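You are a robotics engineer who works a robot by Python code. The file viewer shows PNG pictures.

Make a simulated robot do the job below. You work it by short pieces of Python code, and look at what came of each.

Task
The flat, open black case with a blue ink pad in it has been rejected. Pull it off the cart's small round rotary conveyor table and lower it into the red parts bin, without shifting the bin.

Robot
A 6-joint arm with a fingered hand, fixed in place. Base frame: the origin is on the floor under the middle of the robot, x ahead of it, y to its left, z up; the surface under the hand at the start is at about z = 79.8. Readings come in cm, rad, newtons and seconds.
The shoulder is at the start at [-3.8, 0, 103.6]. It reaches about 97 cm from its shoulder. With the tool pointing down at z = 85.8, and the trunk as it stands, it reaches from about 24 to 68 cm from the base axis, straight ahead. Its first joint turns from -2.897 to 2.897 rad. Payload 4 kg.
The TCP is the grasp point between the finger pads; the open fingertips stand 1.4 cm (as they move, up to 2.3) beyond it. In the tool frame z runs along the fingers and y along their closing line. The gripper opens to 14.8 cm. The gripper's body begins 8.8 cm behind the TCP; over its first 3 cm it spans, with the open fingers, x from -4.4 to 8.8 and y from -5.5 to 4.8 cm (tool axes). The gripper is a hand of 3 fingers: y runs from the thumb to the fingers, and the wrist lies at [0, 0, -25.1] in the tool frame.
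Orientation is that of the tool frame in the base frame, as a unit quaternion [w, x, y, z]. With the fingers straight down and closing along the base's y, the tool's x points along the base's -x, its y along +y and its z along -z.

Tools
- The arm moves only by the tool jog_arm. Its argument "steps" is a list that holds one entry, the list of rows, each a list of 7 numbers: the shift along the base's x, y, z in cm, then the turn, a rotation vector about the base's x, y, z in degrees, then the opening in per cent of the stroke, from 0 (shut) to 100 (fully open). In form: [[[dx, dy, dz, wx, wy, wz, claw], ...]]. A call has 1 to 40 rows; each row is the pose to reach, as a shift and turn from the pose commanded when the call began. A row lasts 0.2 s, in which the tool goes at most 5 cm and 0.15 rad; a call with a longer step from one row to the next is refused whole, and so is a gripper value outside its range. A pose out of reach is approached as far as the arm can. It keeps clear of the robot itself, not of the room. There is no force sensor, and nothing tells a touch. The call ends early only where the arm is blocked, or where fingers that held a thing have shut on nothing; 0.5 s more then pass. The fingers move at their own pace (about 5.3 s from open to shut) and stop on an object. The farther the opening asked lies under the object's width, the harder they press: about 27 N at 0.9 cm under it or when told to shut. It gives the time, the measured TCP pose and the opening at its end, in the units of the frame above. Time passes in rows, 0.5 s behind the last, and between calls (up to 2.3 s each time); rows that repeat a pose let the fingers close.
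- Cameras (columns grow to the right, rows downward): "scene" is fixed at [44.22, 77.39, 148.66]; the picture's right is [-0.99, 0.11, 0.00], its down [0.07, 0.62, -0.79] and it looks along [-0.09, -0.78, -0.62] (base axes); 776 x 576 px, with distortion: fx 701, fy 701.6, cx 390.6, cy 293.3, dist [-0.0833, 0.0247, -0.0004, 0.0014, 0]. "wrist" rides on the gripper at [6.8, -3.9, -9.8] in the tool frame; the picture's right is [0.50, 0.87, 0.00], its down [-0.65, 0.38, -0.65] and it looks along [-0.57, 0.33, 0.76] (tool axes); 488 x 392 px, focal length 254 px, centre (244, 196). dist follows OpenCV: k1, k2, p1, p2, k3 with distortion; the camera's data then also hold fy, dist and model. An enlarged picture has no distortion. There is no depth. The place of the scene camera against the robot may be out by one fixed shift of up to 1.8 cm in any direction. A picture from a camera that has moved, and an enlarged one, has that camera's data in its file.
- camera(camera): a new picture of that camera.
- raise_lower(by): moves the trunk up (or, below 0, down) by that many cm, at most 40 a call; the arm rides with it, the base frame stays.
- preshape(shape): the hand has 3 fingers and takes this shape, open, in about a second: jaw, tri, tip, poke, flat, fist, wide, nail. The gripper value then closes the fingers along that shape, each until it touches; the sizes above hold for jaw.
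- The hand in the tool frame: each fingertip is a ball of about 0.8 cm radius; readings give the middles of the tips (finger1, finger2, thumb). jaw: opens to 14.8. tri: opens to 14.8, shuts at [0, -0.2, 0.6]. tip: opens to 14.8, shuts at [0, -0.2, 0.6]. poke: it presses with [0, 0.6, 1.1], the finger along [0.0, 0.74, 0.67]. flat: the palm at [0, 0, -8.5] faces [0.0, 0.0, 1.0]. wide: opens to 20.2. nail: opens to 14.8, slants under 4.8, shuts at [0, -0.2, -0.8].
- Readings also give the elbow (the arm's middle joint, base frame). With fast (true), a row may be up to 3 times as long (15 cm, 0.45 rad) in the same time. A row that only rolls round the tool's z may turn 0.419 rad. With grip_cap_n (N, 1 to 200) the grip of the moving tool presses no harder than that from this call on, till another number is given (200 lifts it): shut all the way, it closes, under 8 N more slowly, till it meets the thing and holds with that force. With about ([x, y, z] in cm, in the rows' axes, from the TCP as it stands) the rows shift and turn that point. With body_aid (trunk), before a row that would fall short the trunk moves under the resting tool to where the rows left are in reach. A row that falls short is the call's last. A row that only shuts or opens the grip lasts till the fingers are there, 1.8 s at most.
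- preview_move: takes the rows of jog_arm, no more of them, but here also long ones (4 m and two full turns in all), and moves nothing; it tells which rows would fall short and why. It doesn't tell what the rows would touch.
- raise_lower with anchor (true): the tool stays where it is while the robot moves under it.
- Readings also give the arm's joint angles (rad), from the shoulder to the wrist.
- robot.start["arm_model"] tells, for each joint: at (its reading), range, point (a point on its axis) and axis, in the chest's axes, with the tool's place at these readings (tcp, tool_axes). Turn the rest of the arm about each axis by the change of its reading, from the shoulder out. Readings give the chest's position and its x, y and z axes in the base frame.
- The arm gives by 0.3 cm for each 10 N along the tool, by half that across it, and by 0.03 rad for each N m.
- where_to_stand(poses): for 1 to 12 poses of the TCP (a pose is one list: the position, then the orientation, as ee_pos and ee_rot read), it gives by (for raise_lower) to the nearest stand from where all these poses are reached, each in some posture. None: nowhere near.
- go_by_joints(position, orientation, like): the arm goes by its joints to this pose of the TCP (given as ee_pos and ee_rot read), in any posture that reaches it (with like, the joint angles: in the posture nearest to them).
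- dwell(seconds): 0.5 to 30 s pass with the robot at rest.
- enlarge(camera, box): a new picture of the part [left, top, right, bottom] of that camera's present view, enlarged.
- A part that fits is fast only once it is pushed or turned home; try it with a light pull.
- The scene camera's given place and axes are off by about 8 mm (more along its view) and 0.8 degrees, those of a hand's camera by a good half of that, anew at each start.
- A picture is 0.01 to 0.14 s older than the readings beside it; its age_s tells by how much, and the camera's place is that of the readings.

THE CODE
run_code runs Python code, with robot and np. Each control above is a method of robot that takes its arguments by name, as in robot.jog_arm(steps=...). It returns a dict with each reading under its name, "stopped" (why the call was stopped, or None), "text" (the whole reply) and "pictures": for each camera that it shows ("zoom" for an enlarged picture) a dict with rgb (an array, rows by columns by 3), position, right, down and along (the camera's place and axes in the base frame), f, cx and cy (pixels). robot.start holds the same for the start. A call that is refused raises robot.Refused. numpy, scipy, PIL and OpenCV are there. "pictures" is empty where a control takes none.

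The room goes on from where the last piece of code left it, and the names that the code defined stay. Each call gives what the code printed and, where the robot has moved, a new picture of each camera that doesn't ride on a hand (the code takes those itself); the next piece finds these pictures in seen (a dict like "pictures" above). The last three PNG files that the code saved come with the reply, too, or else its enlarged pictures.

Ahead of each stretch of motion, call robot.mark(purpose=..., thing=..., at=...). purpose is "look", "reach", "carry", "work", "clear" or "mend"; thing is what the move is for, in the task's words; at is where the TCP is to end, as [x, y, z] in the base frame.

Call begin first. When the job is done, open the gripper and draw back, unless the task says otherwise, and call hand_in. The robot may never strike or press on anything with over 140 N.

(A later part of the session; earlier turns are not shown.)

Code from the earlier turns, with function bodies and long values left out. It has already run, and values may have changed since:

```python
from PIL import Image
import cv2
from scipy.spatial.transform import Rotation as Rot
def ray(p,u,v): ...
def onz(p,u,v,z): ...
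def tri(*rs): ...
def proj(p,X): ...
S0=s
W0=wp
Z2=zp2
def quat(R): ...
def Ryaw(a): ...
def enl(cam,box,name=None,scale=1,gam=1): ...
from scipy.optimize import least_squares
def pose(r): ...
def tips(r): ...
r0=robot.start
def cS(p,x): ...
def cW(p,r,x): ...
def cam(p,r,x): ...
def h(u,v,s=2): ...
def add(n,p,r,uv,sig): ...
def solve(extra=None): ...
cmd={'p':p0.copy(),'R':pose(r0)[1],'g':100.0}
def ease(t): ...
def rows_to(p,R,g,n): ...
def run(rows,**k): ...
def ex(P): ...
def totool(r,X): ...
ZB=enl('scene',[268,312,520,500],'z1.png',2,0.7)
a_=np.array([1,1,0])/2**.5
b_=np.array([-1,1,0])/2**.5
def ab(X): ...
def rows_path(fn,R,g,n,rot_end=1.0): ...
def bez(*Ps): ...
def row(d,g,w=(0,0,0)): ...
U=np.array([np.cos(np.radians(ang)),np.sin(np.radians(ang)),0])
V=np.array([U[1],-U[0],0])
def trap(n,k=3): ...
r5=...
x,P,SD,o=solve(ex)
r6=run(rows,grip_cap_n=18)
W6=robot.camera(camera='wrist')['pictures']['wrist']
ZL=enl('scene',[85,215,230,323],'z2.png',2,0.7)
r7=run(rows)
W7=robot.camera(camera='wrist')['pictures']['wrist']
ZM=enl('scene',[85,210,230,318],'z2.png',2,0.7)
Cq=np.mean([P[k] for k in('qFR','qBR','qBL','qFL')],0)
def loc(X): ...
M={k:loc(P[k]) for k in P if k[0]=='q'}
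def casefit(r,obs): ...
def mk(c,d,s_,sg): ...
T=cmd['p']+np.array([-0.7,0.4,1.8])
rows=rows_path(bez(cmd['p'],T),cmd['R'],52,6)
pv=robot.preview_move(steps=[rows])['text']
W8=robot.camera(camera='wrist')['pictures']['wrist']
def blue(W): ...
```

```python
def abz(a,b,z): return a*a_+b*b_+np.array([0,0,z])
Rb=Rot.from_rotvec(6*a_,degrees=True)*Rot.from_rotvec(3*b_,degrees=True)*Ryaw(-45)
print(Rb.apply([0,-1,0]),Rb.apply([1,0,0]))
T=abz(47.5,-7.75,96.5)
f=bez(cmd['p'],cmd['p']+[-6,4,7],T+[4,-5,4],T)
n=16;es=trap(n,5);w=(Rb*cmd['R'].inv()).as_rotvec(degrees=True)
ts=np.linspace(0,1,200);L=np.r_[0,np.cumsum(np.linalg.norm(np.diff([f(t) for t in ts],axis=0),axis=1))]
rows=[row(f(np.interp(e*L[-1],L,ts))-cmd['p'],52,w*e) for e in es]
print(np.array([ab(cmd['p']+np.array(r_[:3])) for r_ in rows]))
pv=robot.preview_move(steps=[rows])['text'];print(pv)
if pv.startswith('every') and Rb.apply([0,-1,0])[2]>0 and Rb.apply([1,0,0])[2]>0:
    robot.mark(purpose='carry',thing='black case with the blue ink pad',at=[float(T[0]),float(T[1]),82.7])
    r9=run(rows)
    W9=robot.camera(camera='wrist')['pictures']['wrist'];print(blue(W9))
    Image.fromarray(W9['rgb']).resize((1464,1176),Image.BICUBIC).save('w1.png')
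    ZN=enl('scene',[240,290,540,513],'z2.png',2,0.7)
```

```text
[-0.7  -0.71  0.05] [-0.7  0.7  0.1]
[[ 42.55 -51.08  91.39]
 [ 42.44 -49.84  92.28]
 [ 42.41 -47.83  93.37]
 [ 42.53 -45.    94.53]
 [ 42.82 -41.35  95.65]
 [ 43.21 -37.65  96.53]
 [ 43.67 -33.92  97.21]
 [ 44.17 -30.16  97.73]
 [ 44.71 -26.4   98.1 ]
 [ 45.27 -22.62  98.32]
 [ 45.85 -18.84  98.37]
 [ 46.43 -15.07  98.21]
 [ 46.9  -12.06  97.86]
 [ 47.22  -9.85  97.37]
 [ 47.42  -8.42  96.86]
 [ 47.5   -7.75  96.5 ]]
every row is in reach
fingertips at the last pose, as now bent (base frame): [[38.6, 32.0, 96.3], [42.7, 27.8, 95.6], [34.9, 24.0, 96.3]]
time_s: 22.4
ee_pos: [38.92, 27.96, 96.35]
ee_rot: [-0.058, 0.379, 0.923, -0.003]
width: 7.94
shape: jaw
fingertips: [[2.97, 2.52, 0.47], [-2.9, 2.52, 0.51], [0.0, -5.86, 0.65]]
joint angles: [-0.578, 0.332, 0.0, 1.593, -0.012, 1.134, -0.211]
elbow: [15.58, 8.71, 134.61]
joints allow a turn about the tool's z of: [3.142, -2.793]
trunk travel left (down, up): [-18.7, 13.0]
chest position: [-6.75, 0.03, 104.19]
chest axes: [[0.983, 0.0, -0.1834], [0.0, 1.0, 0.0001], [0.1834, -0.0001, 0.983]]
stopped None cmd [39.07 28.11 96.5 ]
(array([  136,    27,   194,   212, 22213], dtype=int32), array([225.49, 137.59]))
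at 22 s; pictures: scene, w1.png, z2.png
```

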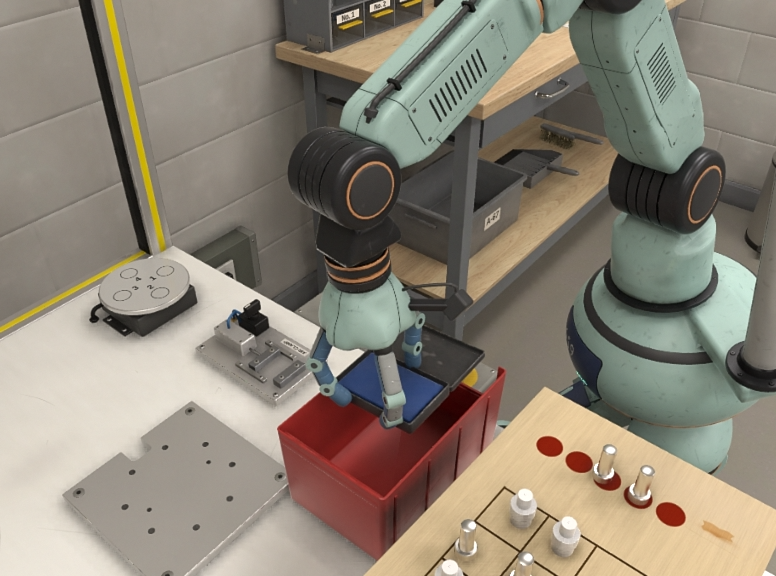

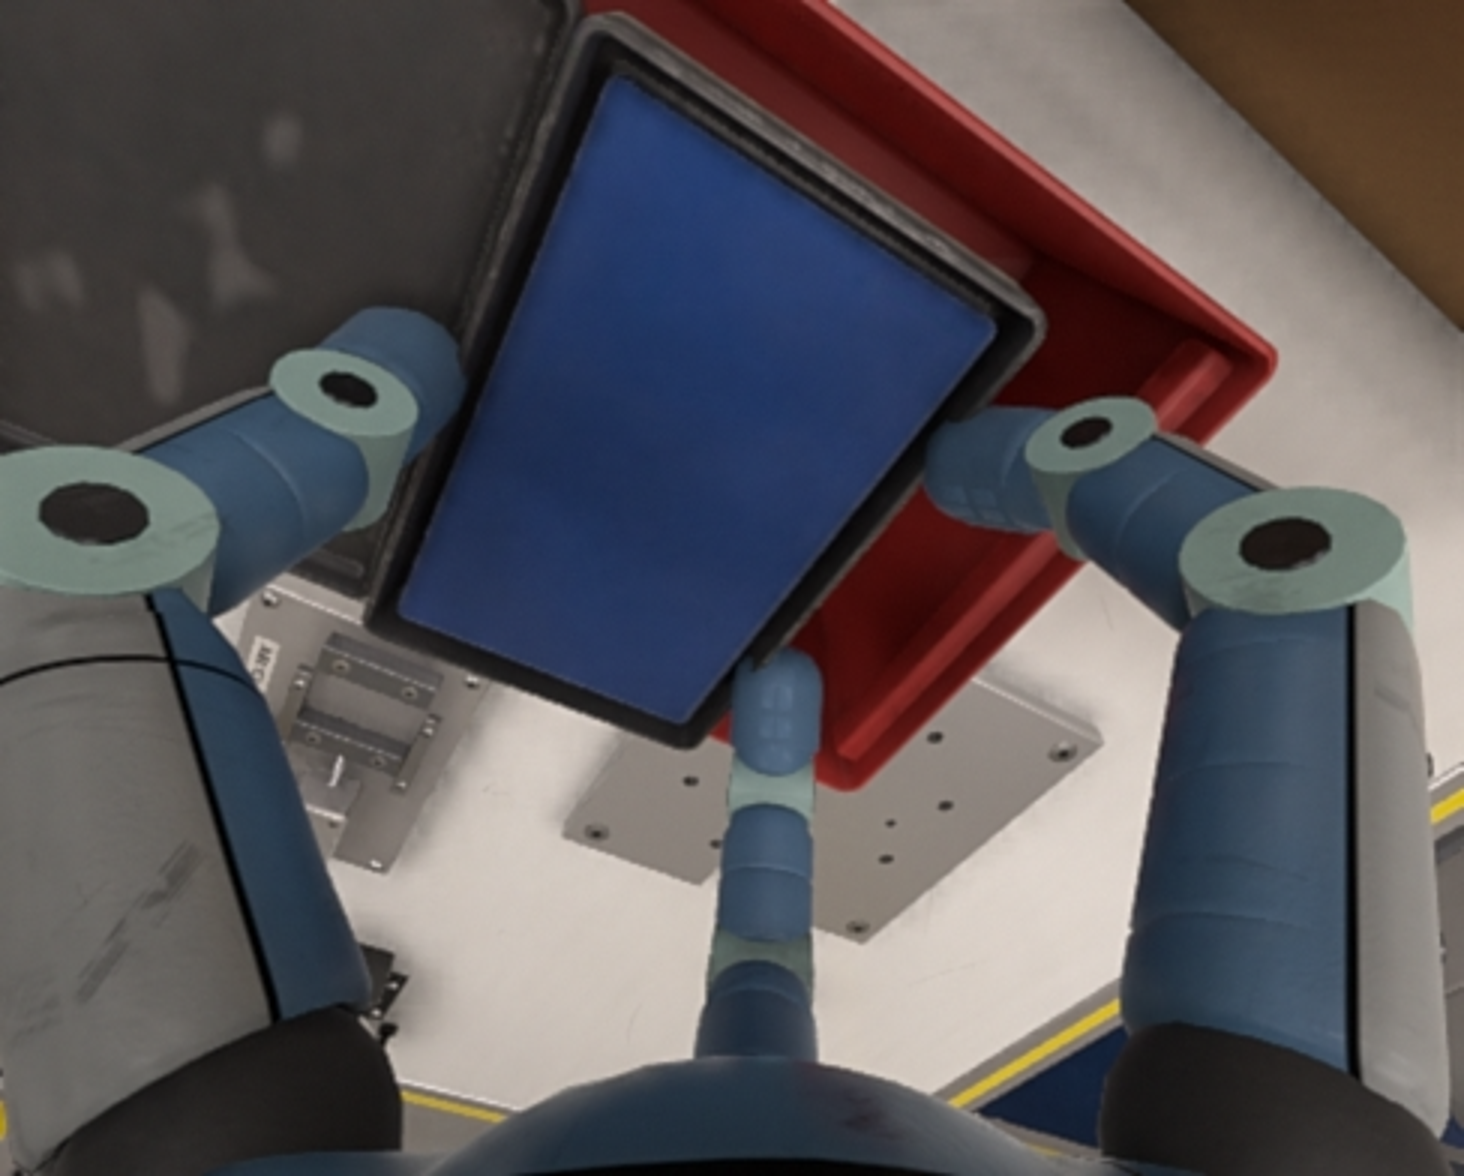

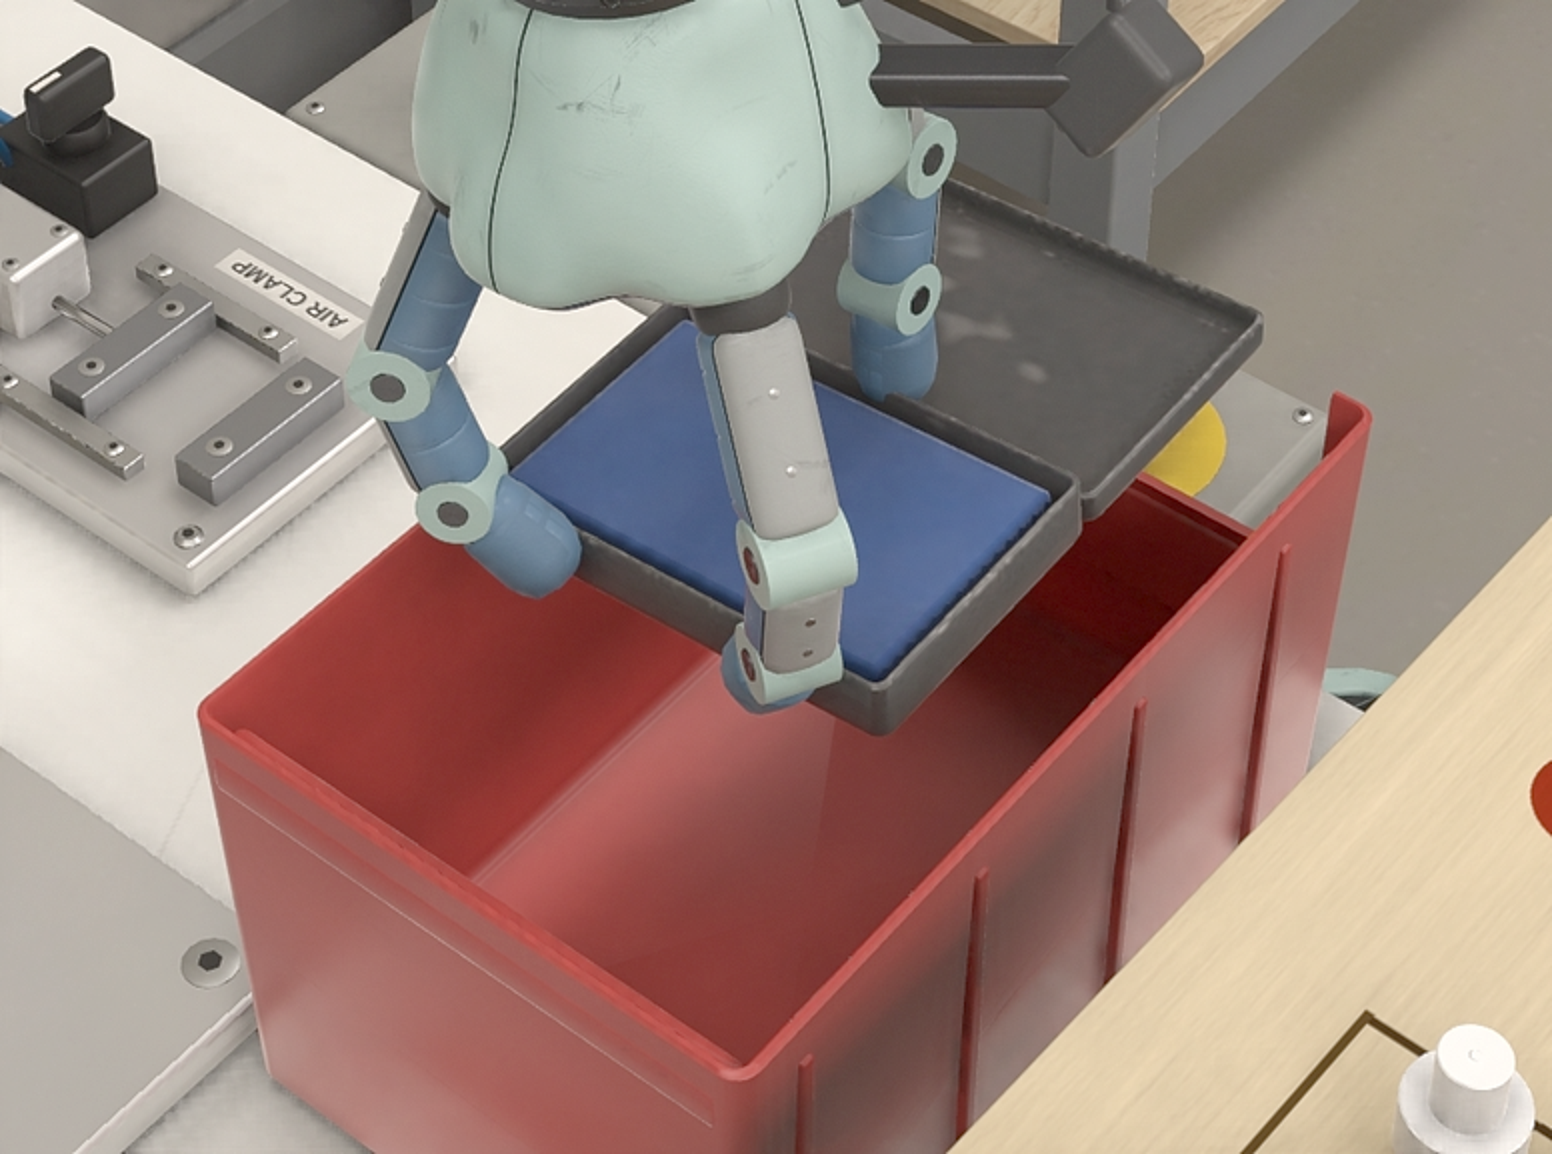

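```python
for n,b in [('p1',(595,833)),('p4',(1062,751)),('p3',(857,929)),('p8',(945,805)),('p7',(935,737)),('p9',(885,859)),('p5',(690,780)),('c1',(270,599)),('c2',(472,682)),('c3',(376,863))]:
    print(n,proj(cW(W9,r9,x),P[n])*3+1,b)
for n in ['p%d'%i for i in range(5,13)]: print(n,proj(cW(W9,r9,x),P[n])*3+1)
Wc=cW(W9,r9,x);Sc=cS(ZN,x)
for n,a,b in [('A',(199,712),(840,790)),('B',(738,1080),(1277,357)),('case FR',(880,687),(1044,327)),('case BR',(1078,479),(600,28))]:
    X,e=tri(ray(Sc,*h(*a)),ray(Wc,*h(*b,3)));print(n,ab(X),e[0])
for zz in (92.1,92.4):
    for n,b in [('left outer',(832,3)),('left outer',(1260,335)),('back outer',(1225,425)),('back outer',(880,769)),('right outer',(712,735)),('right outer',(820,783)),('lip inner',(1170,358)),('lip inner',(845,738))]:
        print(n,ab(onz(Wc,*h(*b,3),zz)))
tc,Rc=casefit(r9,mk(Wc,{'qFR':(1044,327),'qBR':(600,28),'qBL':(365,624),'qFL':(689,748),'qbR':(622,73),'qbL':(399,609),'qbF':(683,724),'qm1':(280,141)},3,0.8)+mk(Sc,{'qFR':(880,687),'qBR':(1078,479),'qbR':(1050,493),'qbL':(686,321),'qm1':(1033,373)},2,3))
p,R=pose(r9)
for c in [(-3.6,-5.5,-1.55),(-3.6,5.5,-1.55),(10.8,-5.5,-1.55),(10.8,5.5,-1.55)]: print(c,ab(p+R.apply(tc+Rc.apply(c))))
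print('tcp',ab(p))
Rz=Rot.from_euler('z',30,degrees=True)
for n,a in [('low',(1095,156)),('out',(1203,63)),('in',(1048,108))]:
    o_,d_=ray(Sc,*h(*a)); o1=Rz.apply(totool(r9,o_)); d1=Rz.apply(totool(r9,o_+d_))-o1
    for s_ in (1.05,-1.05):
        t=o1+d1*(s_-o1[1])/d1[1]; print(n,t,ab(p+R.apply(Rz.inv().apply(t))))
```

```text
p1 [597.46 832.51] (595, 833)
p4 [1062.81  753.58] (1062, 751)
p3 [857.72 927.9 ] (857, 929)
p8 [936.11 738.39] (945, 805)
p7 [850.3  698.11] (935, 737)
p9 [946.31 806.77] (885, 859)
p5 [691.92 781.23] (690, 780)
c1 [270.53 598.79] (270, 599)
c2 [472.49 681.96] (472, 682)
c3 [375.43 865.97] (376, 863)
p5 [691.92 781.23]
p6 [744.19 717.63]
p7 [850.3  698.11]
p8 [936.11 738.39]
p9 [946.31 806.77]
p10 [886.62 859.87]
p11 [796.21 873.88]
p12 [717.57 843.73]
A [ 55.33 -15.55  91.78] 0.069163825030045
B [55.46 -0.63 91.91] 0.10658702038670735
case FR [48.96 -2.39 96.1 ] 0.006783190417221735
case BR [42.02 -2.49 96.39] 0.005685615918245795
left outer [44.43 -0.48 92.1 ]
left outer [54.61 -0.44 92.1 ]
back outer [55.54 -2.04 92.1 ]
back outer [ 55.58 -14.06  92.1 ]
right outer [ 50.8  -15.36  92.1 ]
right outer [ 54.44 -15.42  92.1 ]
lip inner [53.45 -1.66 92.1 ]
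lip inner [ 54.01 -13.57  92.1 ]
left outer [44.41 -0.51 92.4 ]
left outer [54.39 -0.47 92.4 ]
back outer [55.31 -2.05 92.4 ]
back outer [ 55.34 -13.82  92.4 ]
right outer [ 50.65 -15.1   92.4 ]
right outer [ 54.22 -15.15  92.4 ]
lip inner [53.25 -1.67 92.4 ]
lip inner [ 53.8  -13.34  92.4 ]
fit [-0.14 -0.67  0.24] [ 3.05 -2.02 -0.44] rms 0.9203545056971216
tips in case [[-4.32 -2.97  0.04]
 [-4.28  2.89 -0.2 ]
 [ 4.08 -0.06 -0.13]]
tc [-0.03 -1.78  0.47] 
 [[-0.01 -1.    0.03]
 [-1.    0.01 -0.01]
 [ 0.01 -0.03 -1.  ]]
(-3.6, -5.5, -1.55) [48.97 -2.1  94.69]
(-3.6, 5.5, -1.55) [ 49.1  -13.07  93.91]
(10.8, -5.5, -1.55) [34.58 -2.31 95.2 ]
(10.8, 5.5, -1.55) [ 34.71 -13.28  94.42]
tcp [47.29 -7.75 96.35]
low [  8.35   1.05 -10.21] [ 44.52  -1.14 107.47]
low [ 8.1  -1.05 -8.53] [ 42.74  -2.23 105.75]
out [ 10.4    1.05 -12.36] [ 43.59   0.4  109.83]
out [ 10.24  -1.05 -10.76] [ 41.78  -0.63 108.21]
in [  7.55   1.05 -11.33] [ 44.97  -1.93 108.48]
in [ 7.28 -1.05 -9.69] [ 43.22  -3.06 106.81]
at 22 s; pictures: none, as the robot has not moved
```

```python
T=abz(47.6,-7.7,82.55)
rows=rows_path(bez(cmd['p'],T),cmd['R'],52,13)
pv=robot.preview_move(steps=[rows])['text'];print(pv)
robot.mark(purpose='carry',thing='black case with the blue ink pad',at=[float(v) for v in T])
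r10=run(rows)
W10=robot.camera(camera='wrist')['pictures']['wrist'];print(blue(W10),ab(pose(r10)[0]))
Image.fromarray(np.clip((W10['rgb']/255.)**0.7*255,0,255).astype('uint8')).resize((1464,1176),Image.BICUBIC).save('w1.png')
ZO=enl('scene',[240,290,540,513],'z2.png',2,0.7)
```

```text
every row is in reach
fingertips at the last pose, as now bent (base frame): [[38.6, 32.1, 82.3], [42.8, 27.9, 81.7], [34.9, 24.1, 82.3]]
time_s: 25.3
ee_pos: [38.93, 28.16, 82.58]
ee_rot: [-0.058, 0.379, 0.923, -0.003]
width: 7.94
shape: jaw
fingertips: [[2.97, 2.52, 0.47], [-2.9, 2.52, 0.51], [0.0, -5.86, 0.65]]
joint angles: [-0.555, 0.529, 0.0, 1.702, -0.012, 0.829, -0.232]
elbow: [20.74, 11.63, 130.14]
joints allow a turn about the tool's z of: [3.142, -2.793]
trunk travel left (down, up): [-18.7, 13.0]
chest position: [-6.73, 0.04, 104.19]
chest axes: [[0.983, 0.0, -0.1836], [0.0, 1.0, 0.0], [0.1836, 0.0, 0.983]]
stopped None cmd [39.1  28.21 82.55]
(array([  134,    27,   195,   213, 21896], dtype=int32), array([225.88, 138.08])) [47.44 -7.62 82.58]
at 25 s; pictures: scene, w1.png, z2.png
```

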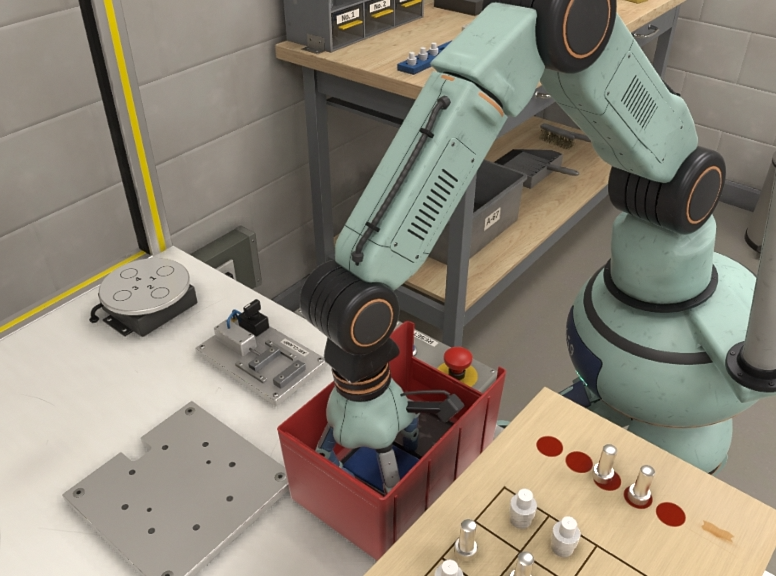

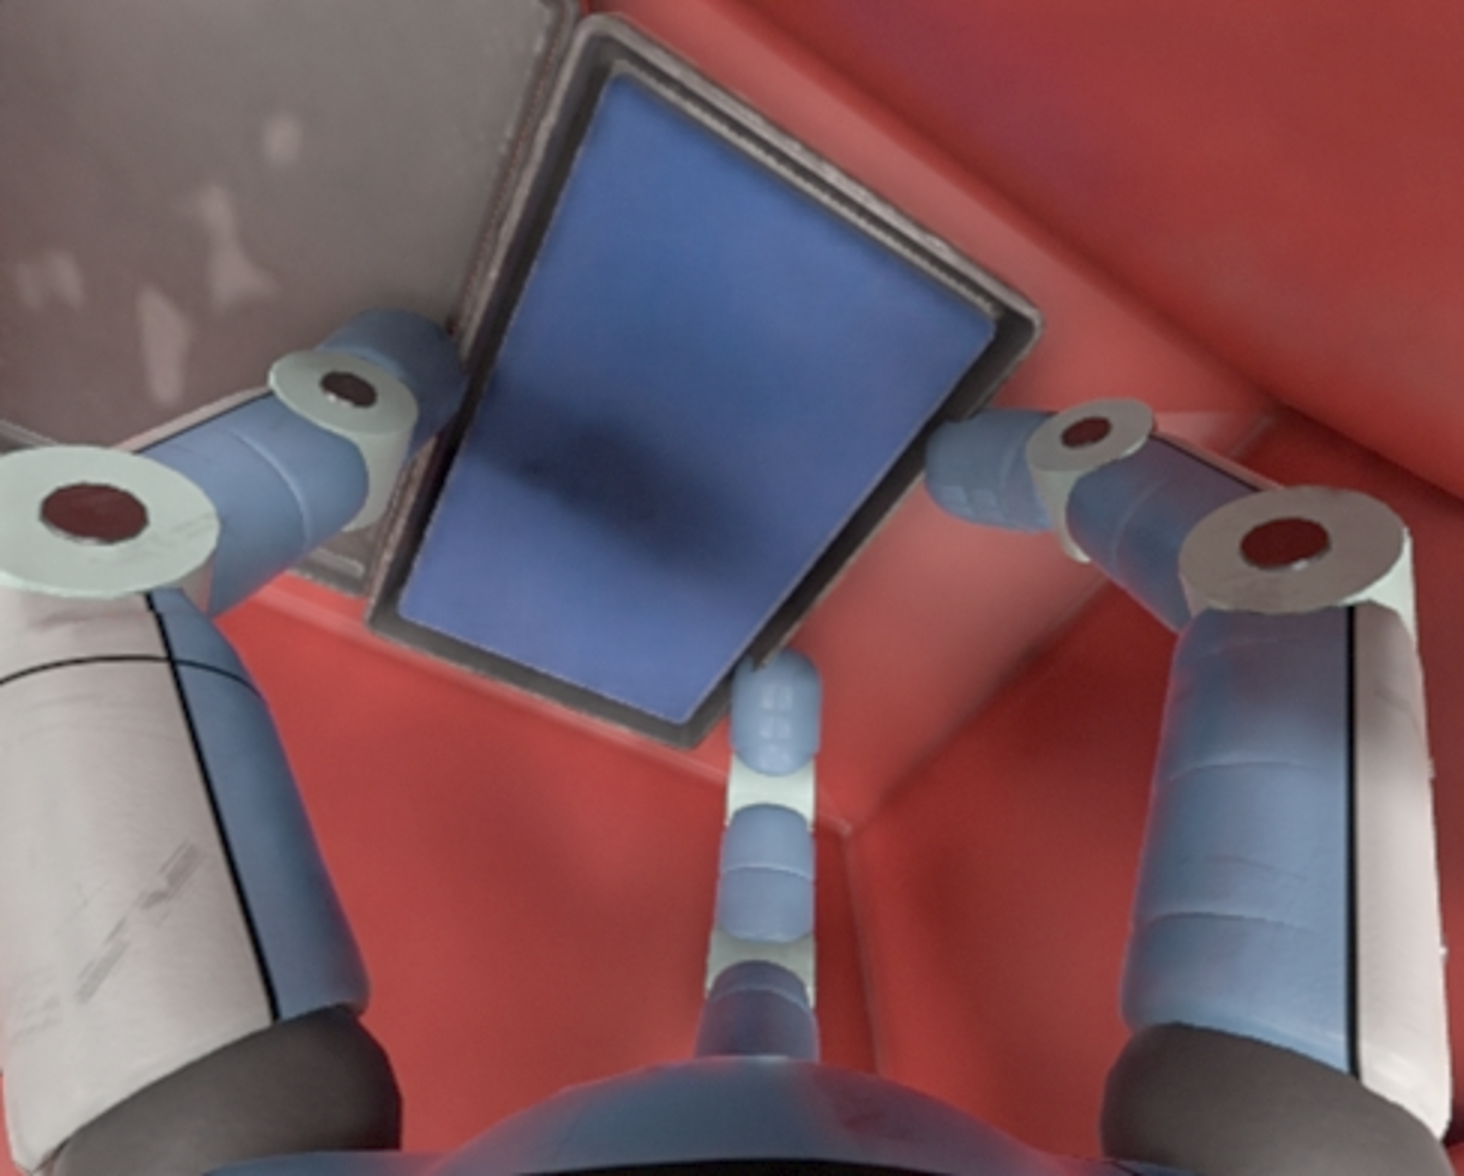

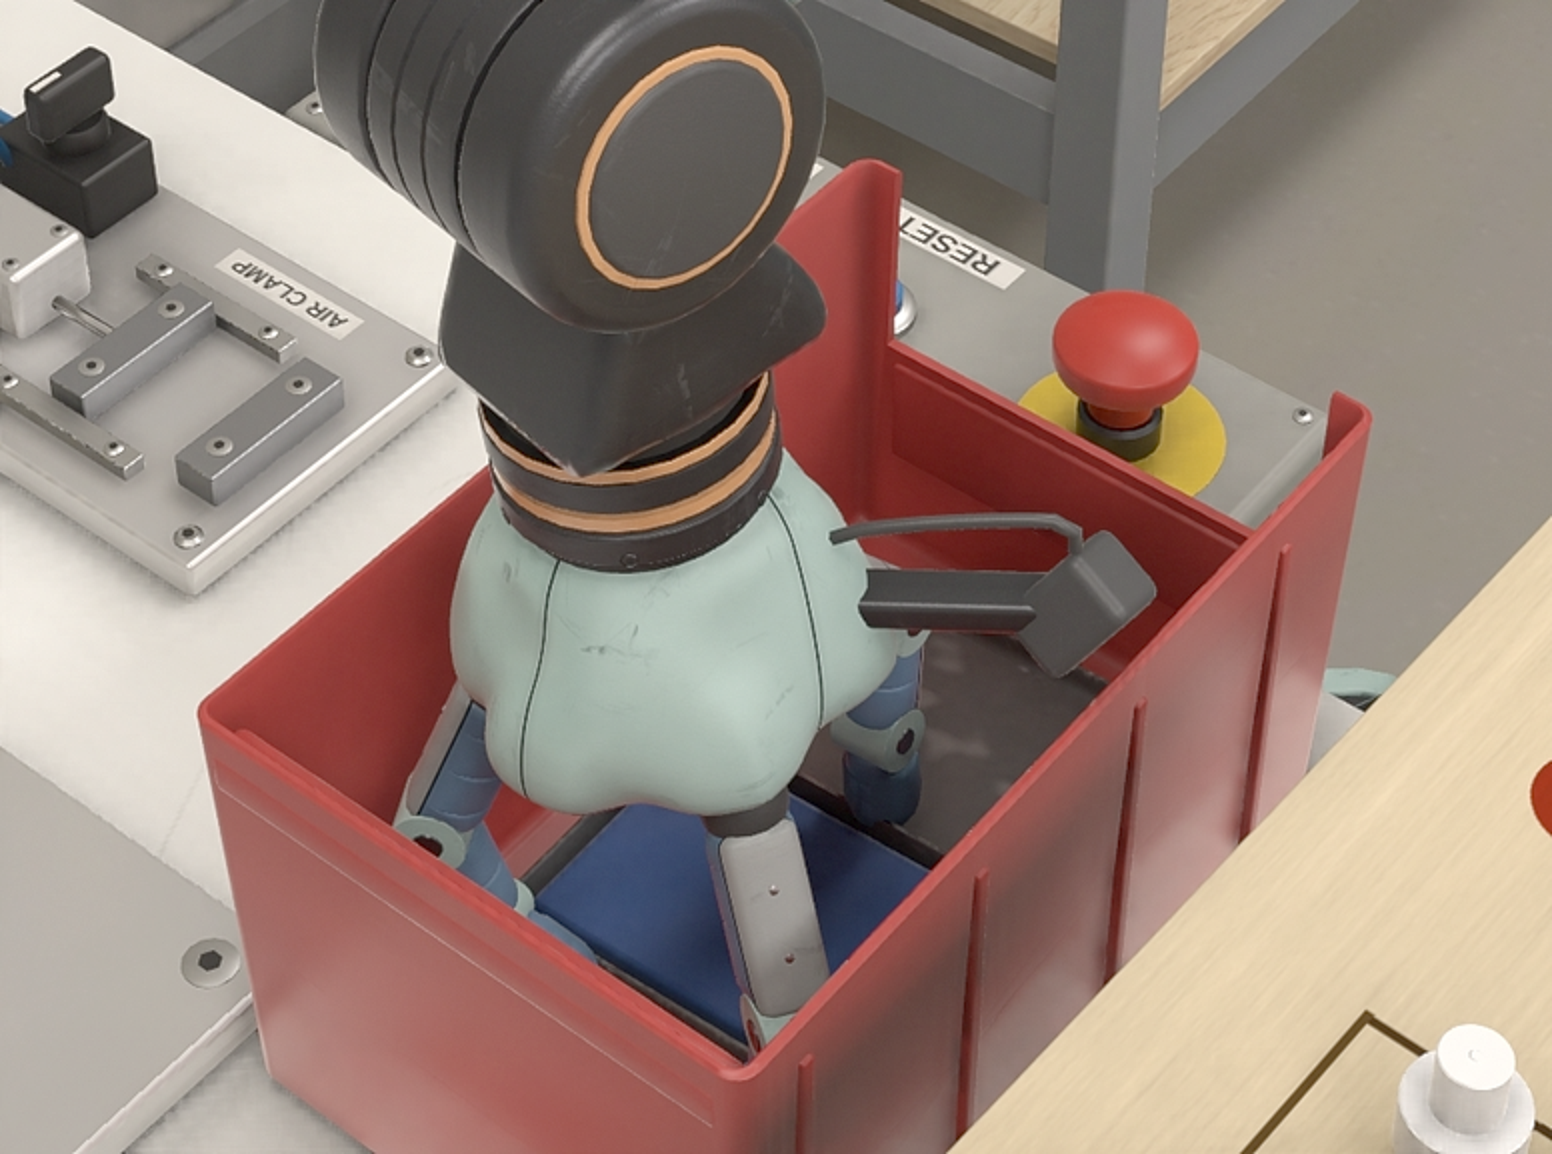

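```python
Wc=cW(W10,r10,x)
print('inner corner',ab(tri(ray(Wc,*h(1273,412,3)),ray(cW(W9,r9,x),*h(1030,260,3)),ray(cW(W0,r0,x),*h(722,246)))[0]))
for zz in (79.7,80,80.3): print(zz,ab(onz(Wc,*h(1273,412,3),zz)),ab(onz(Wc,*h(846,830,3),zz)),ab(onz(cS(ZB,x),*h(400,910),zz)))
p,R=pose(r10)
for c in [(-3.6,-5.5,-1.55),(-3.6,5.5,-1.55),(10.8,-5.5,-1.55),(10.8,5.5,-1.55)]: print(c,ab(p+R.apply(tc+Rc.apply(c))))
for t in ([6.86,3.3,-4.7],[-6.86,3.3,-4.7],[6.8,3.3,-1.3],[-6.8,3.3,-1.3]): print(ab(p+R.apply(t)))
```

```text
inner corner [54.49 -1.39 80.83]
79.7 [55.23 -1.32 79.7 ] [ 55.32 -15.24  79.7 ] [ 48.   -14.87  79.7 ]
80 [54.98 -1.34 80.  ] [ 55.07 -14.95  80.  ] [ 48.17 -14.69  80.  ]
80.3 [54.73 -1.35 80.3 ] [ 54.82 -14.66  80.3 ] [ 48.34 -14.52  80.3 ]
(-3.6, -5.5, -1.55) [49.12 -1.97 80.92]
(-3.6, 5.5, -1.55) [ 49.24 -12.94  80.14]
(10.8, -5.5, -1.55) [34.73 -2.17 81.43]
(10.8, 5.5, -1.55) [ 34.86 -13.14  80.65]
[50.95 -1.26 87.8 ]
[ 51.   -14.9   86.37]
[50.78 -0.96 84.42]
[ 50.82 -14.49  82.99]
at 25 s; pictures: none, as the robot has not moved
```

```python
d=-0.06*b_+np.array([0,0,-0.08])
robot.mark(purpose='clear',thing='black case with the blue ink pad',at=[float(v) for v in abz(47.6,-7.76,104)])
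r11=run([row(d,56),row(d,60),row(d,64),row(d,69),row(d,69)])
W11=robot.camera(camera='wrist')['pictures']['wrist'];print(blue(W11),ab(pose(r11)[0]))
Image.fromarray(np.clip((W11['rgb']/255.)**0.7*255,0,255).astype('uint8')).resize((1464,1176),Image.BICUBIC).save('w1.png')
ZP=enl('scene',[240,290,540,513],'z2.png',2,0.7)
```

```text
time_s: 27.5
ee_pos: [38.98, 28.11, 82.57]
ee_rot: [-0.058, 0.379, 0.924, -0.005]
width: 10.11
shape: jaw
fingertips: [[5.03, 2.91, 0.63], [-5.11, 2.81, 0.67], [-0.04, -5.85, 0.59]]
joint angles: [-0.555, 0.531, 0.0, 1.702, -0.012, 0.829, -0.232]
elbow: [20.74, 11.63, 130.14]
joints allow a turn about the tool's z of: [3.142, -2.793]
trunk travel left (down, up): [-18.7, 13.0]
chest position: [-6.73, 0.04, 104.19]
chest axes: [[0.983, 0.0, -0.1836], [0.0, 1.0, 0.0], [0.1836, 0.0, 0.983]]
stopped None cmd [39.15 28.17 82.47]
(array([  136,    33,   190,   209, 20892], dtype=int32), array([227.14, 141.38])) [47.44 -7.69 82.57]
at 28 s; pictures: scene, w1.png, z2.png
```

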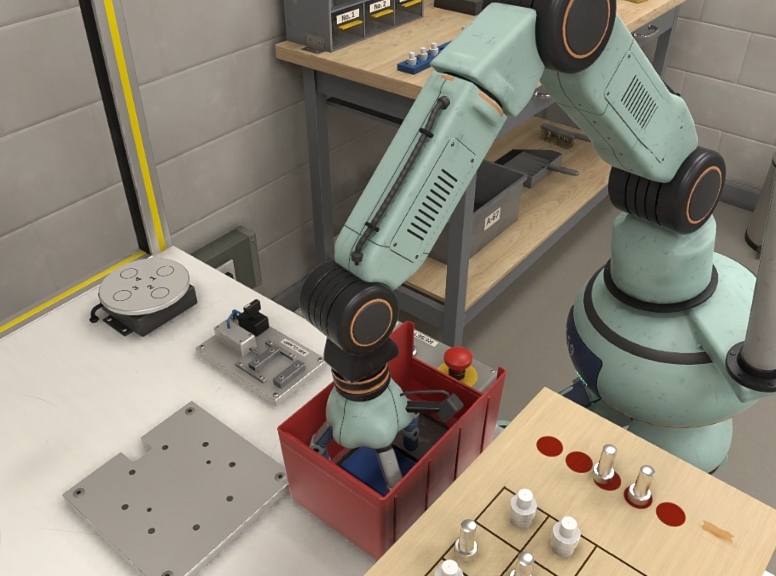

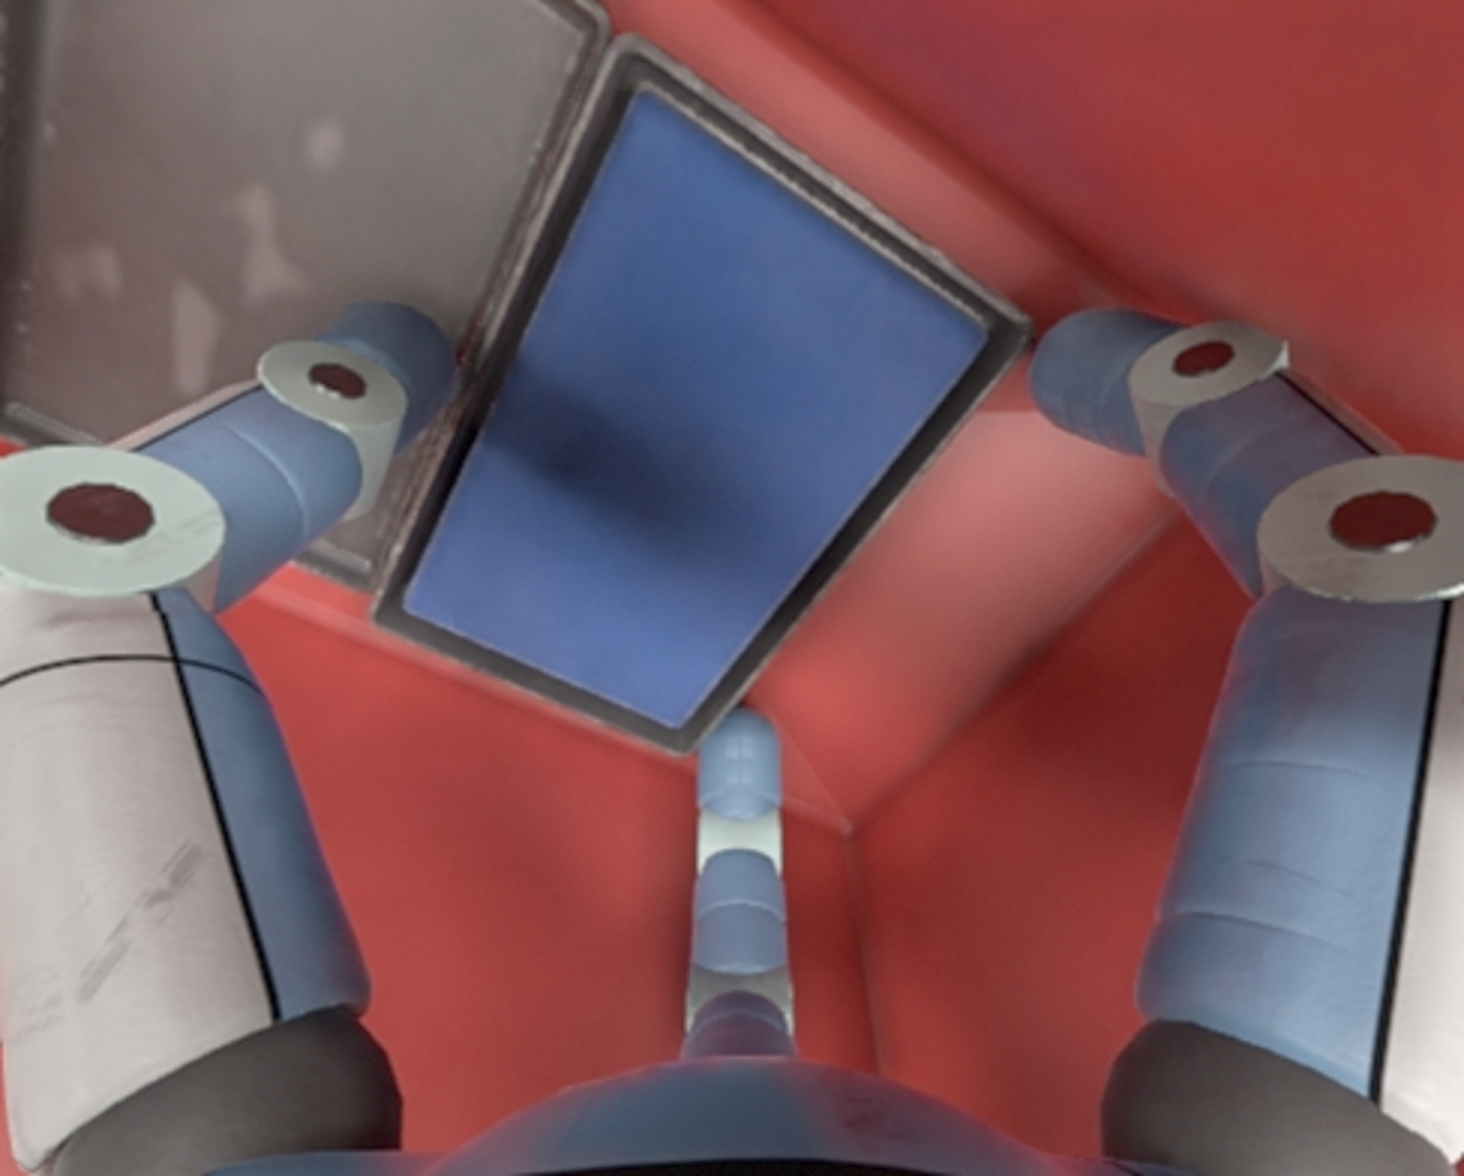

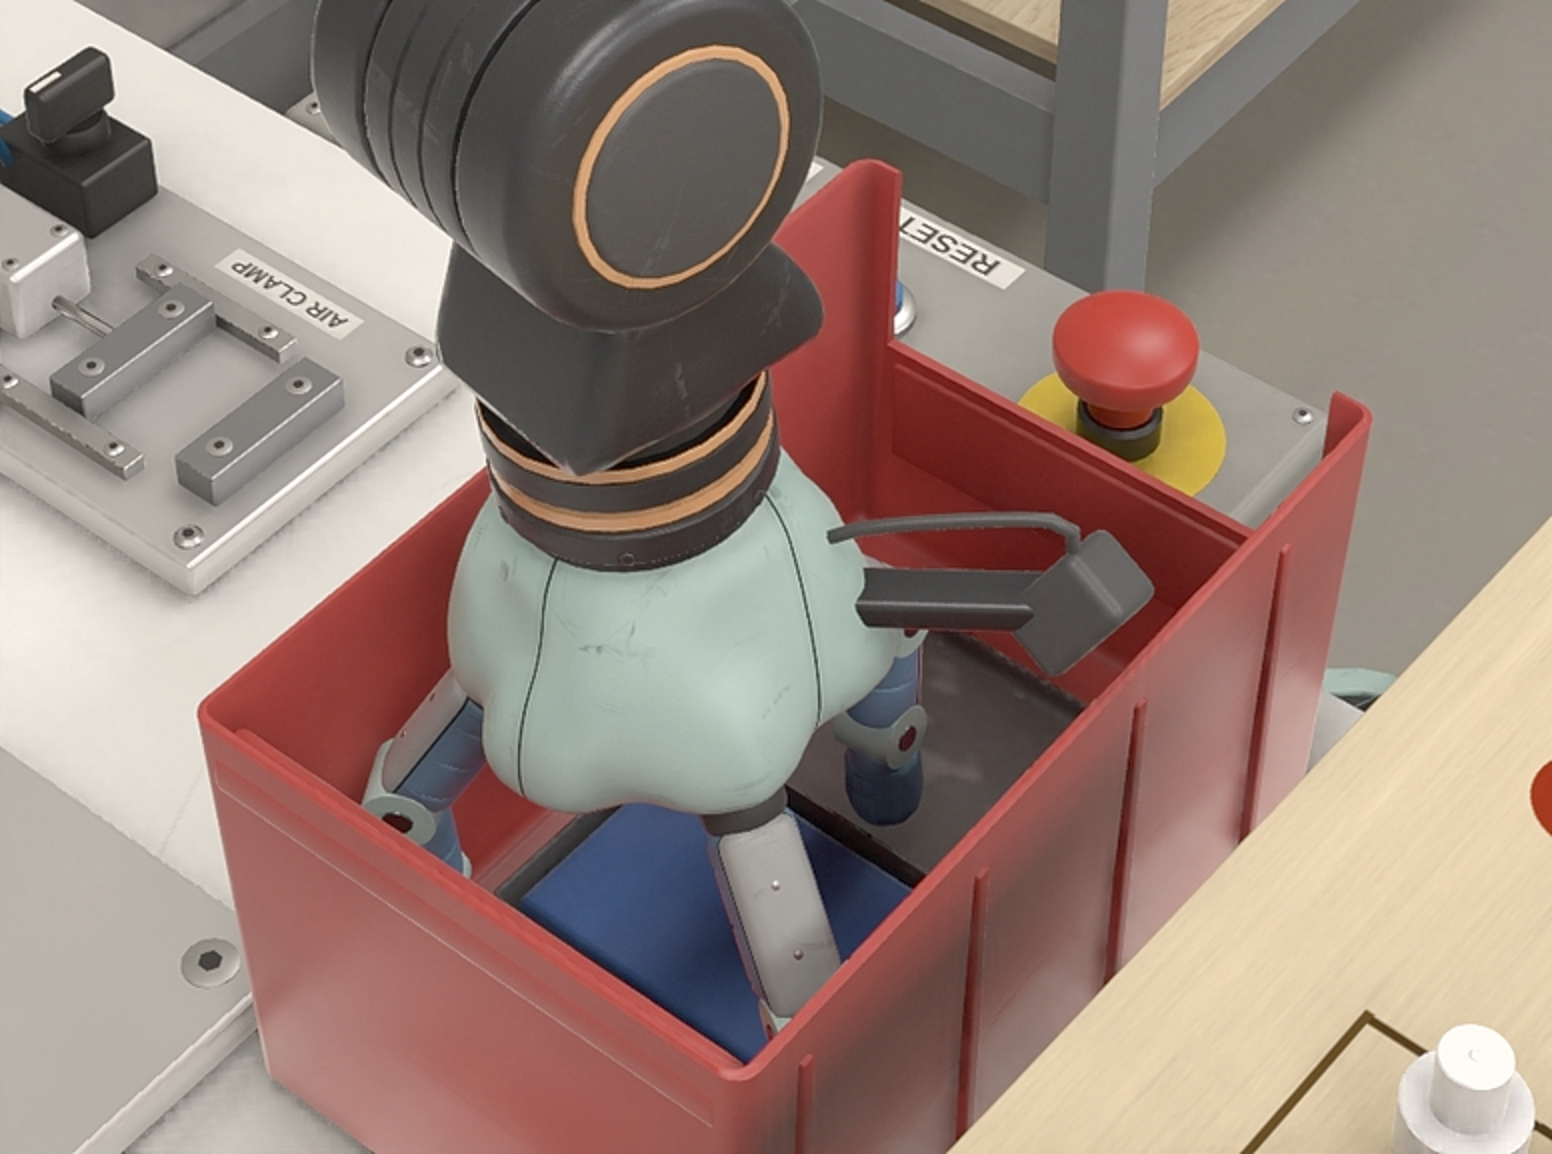

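```python
zs=[0.4,1.2,2.3,3.7,5.3,7.0,8.8,10.6,12.5,14.5,16.5,18.4,20.2,21.8,23.2,24.4,25.3,25.9,26.2]
gs=[69,69,66,62,62,62,62,62,65,69,73,77,81,85,89,93,97,100,100]
w=(Ryaw(-45)*cmd['R'].inv()).as_rotvec(degrees=True)
rows=[row([0,0,z_],g,w*ease(max(0,(z_-13)/13.2))) for z_,g in zip(zs,gs)]
pv=robot.preview_move(steps=[rows])['text'];print(pv)
robot.mark(purpose='clear',thing='red parts bin',at=[float(v) for v in cmd['p']+[0,0,26.2]])
r12=run(rows)
W12=robot.camera(camera='wrist')['pictures']['wrist']
Image.fromarray(W12['rgb']).resize((976,784),Image.BICUBIC).save('w1.png')
ZQ=enl('scene',[268,312,520,500],'z2.png',2,0.7)
S1=robot.camera(camera='scene')['pictures']['scene']
Image.fromarray(np.clip(np.abs(S1['rgb'].astype(int)-S0['rgb'].astype(int))*4,0,255).astype('uint8')).save('z3.png')
```

```text
every row is in reach
fingertips at the last pose, as now bent (base frame): [[37.5, 33.8, 108.1], [44.7, 26.6, 108.1], [34.9, 24.0, 108.1]]
time_s: 31.6
ee_pos: [39.06, 28.07, 108.9]
ee_rot: [0.0, 0.383, 0.924, 0.0]
width: 14.81
shape: jaw
fingertips: [[7.04, 4.14, 0.57], [-7.09, 4.02, 0.6], [-0.03, -8.12, 0.56]]
joint angles: [-0.656, 0.206, 0.0, 1.422, -0.115, 1.367, -0.113]
elbow: [11.63, 6.85, 137.13]
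joints allow a turn about the tool's z of: [2.967, -2.793]
trunk travel left (down, up): [-18.7, 13.0]
chest position: [-6.73, 0.04, 104.19]
chest axes: [[0.983, 0.0, -0.1836], [0.0, 1.0, 0.0], [0.1836, 0.0, 0.983]]
stopped None cmd [ 39.15  28.17 108.67]
at 32 s; pictures: scene, w1.png, z2.png, z3.png
```

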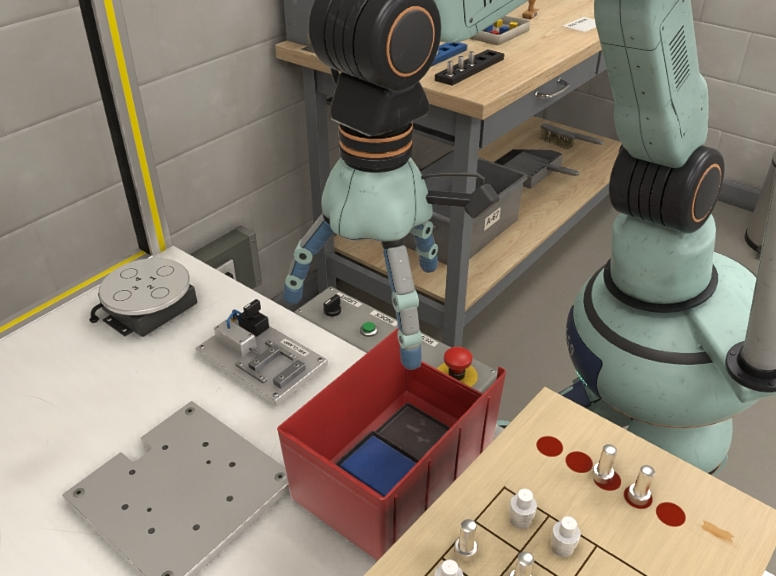

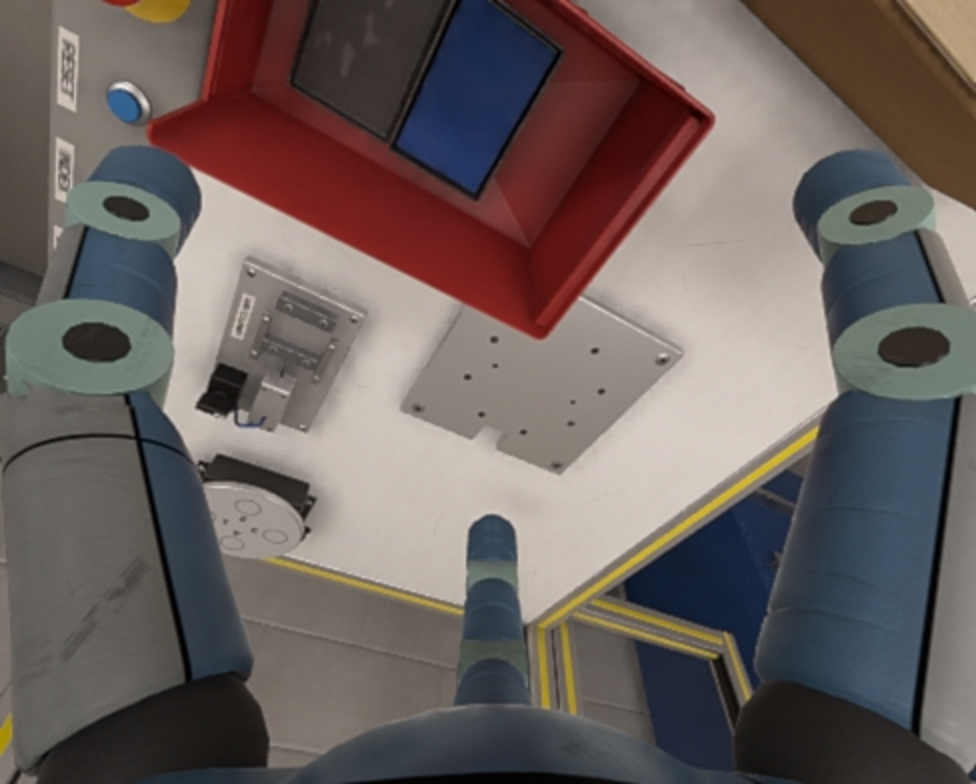

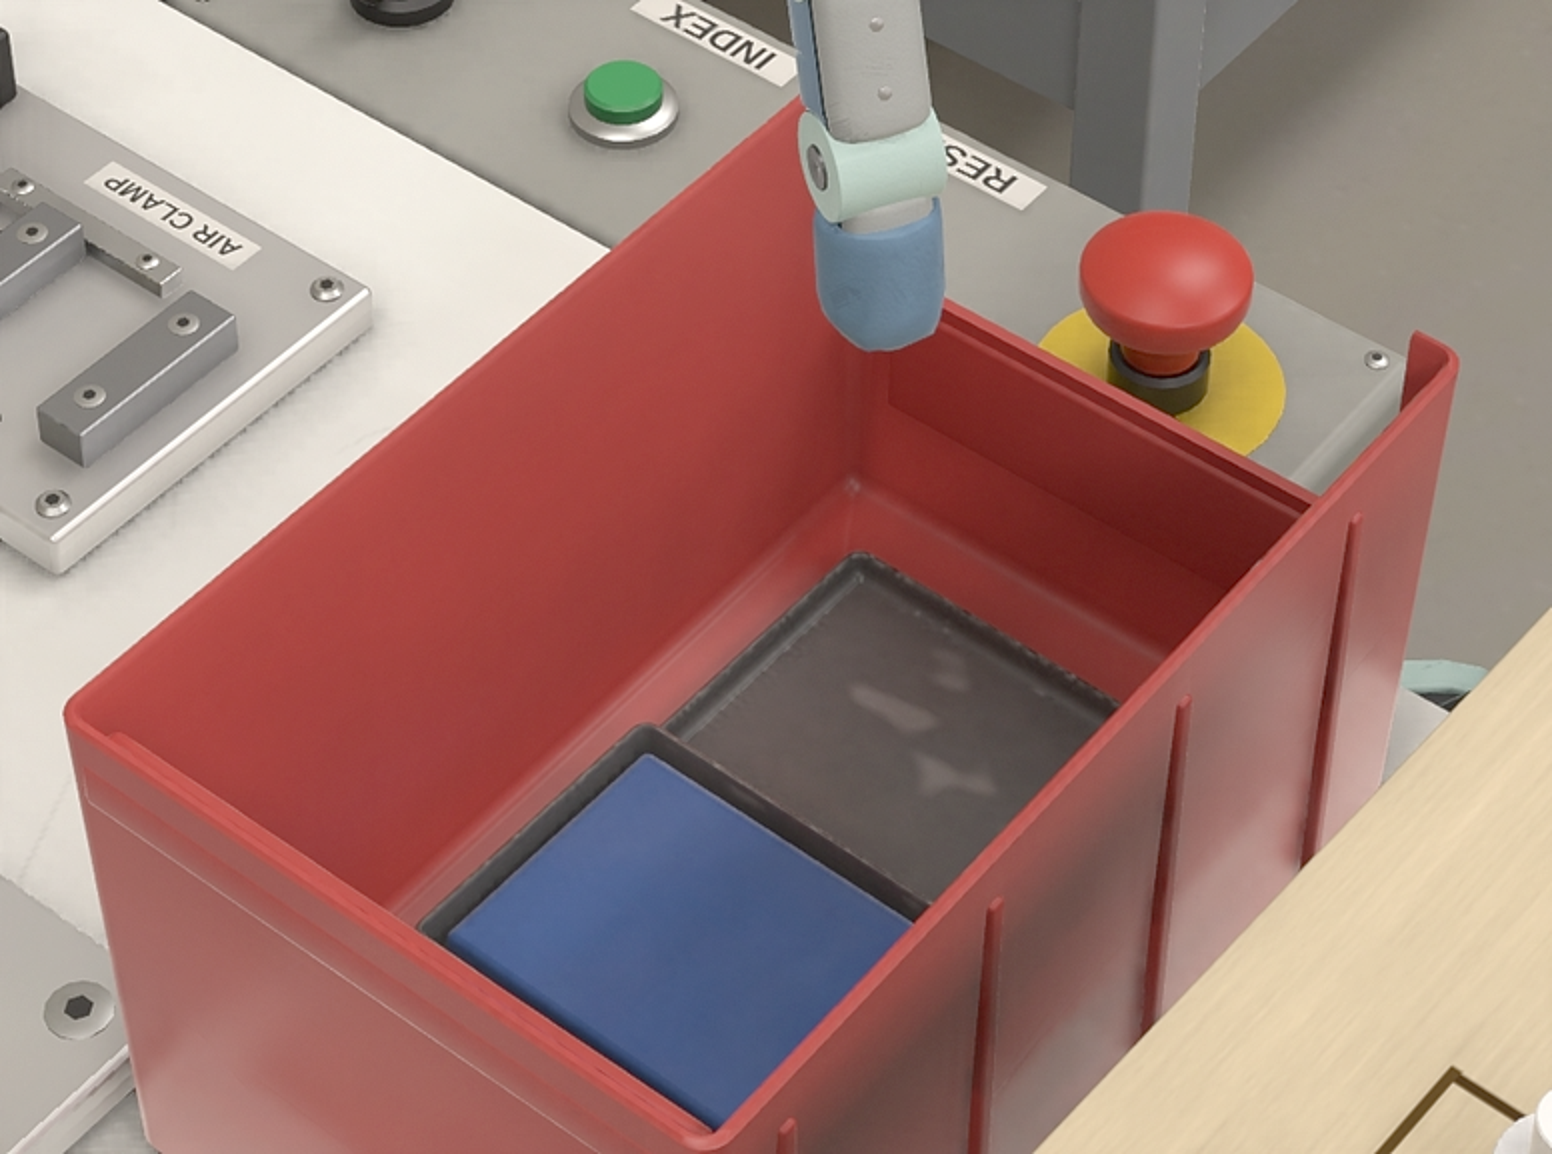

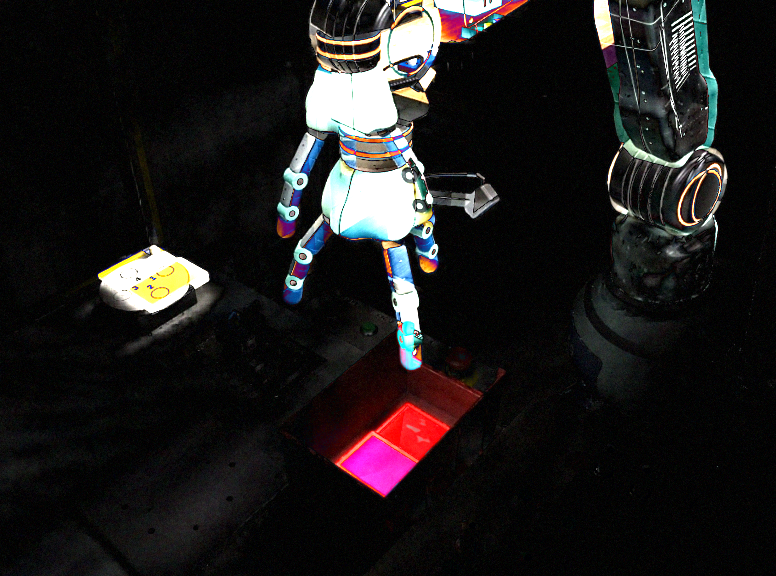

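Request:
hand_in()

```text
Handed in.
```

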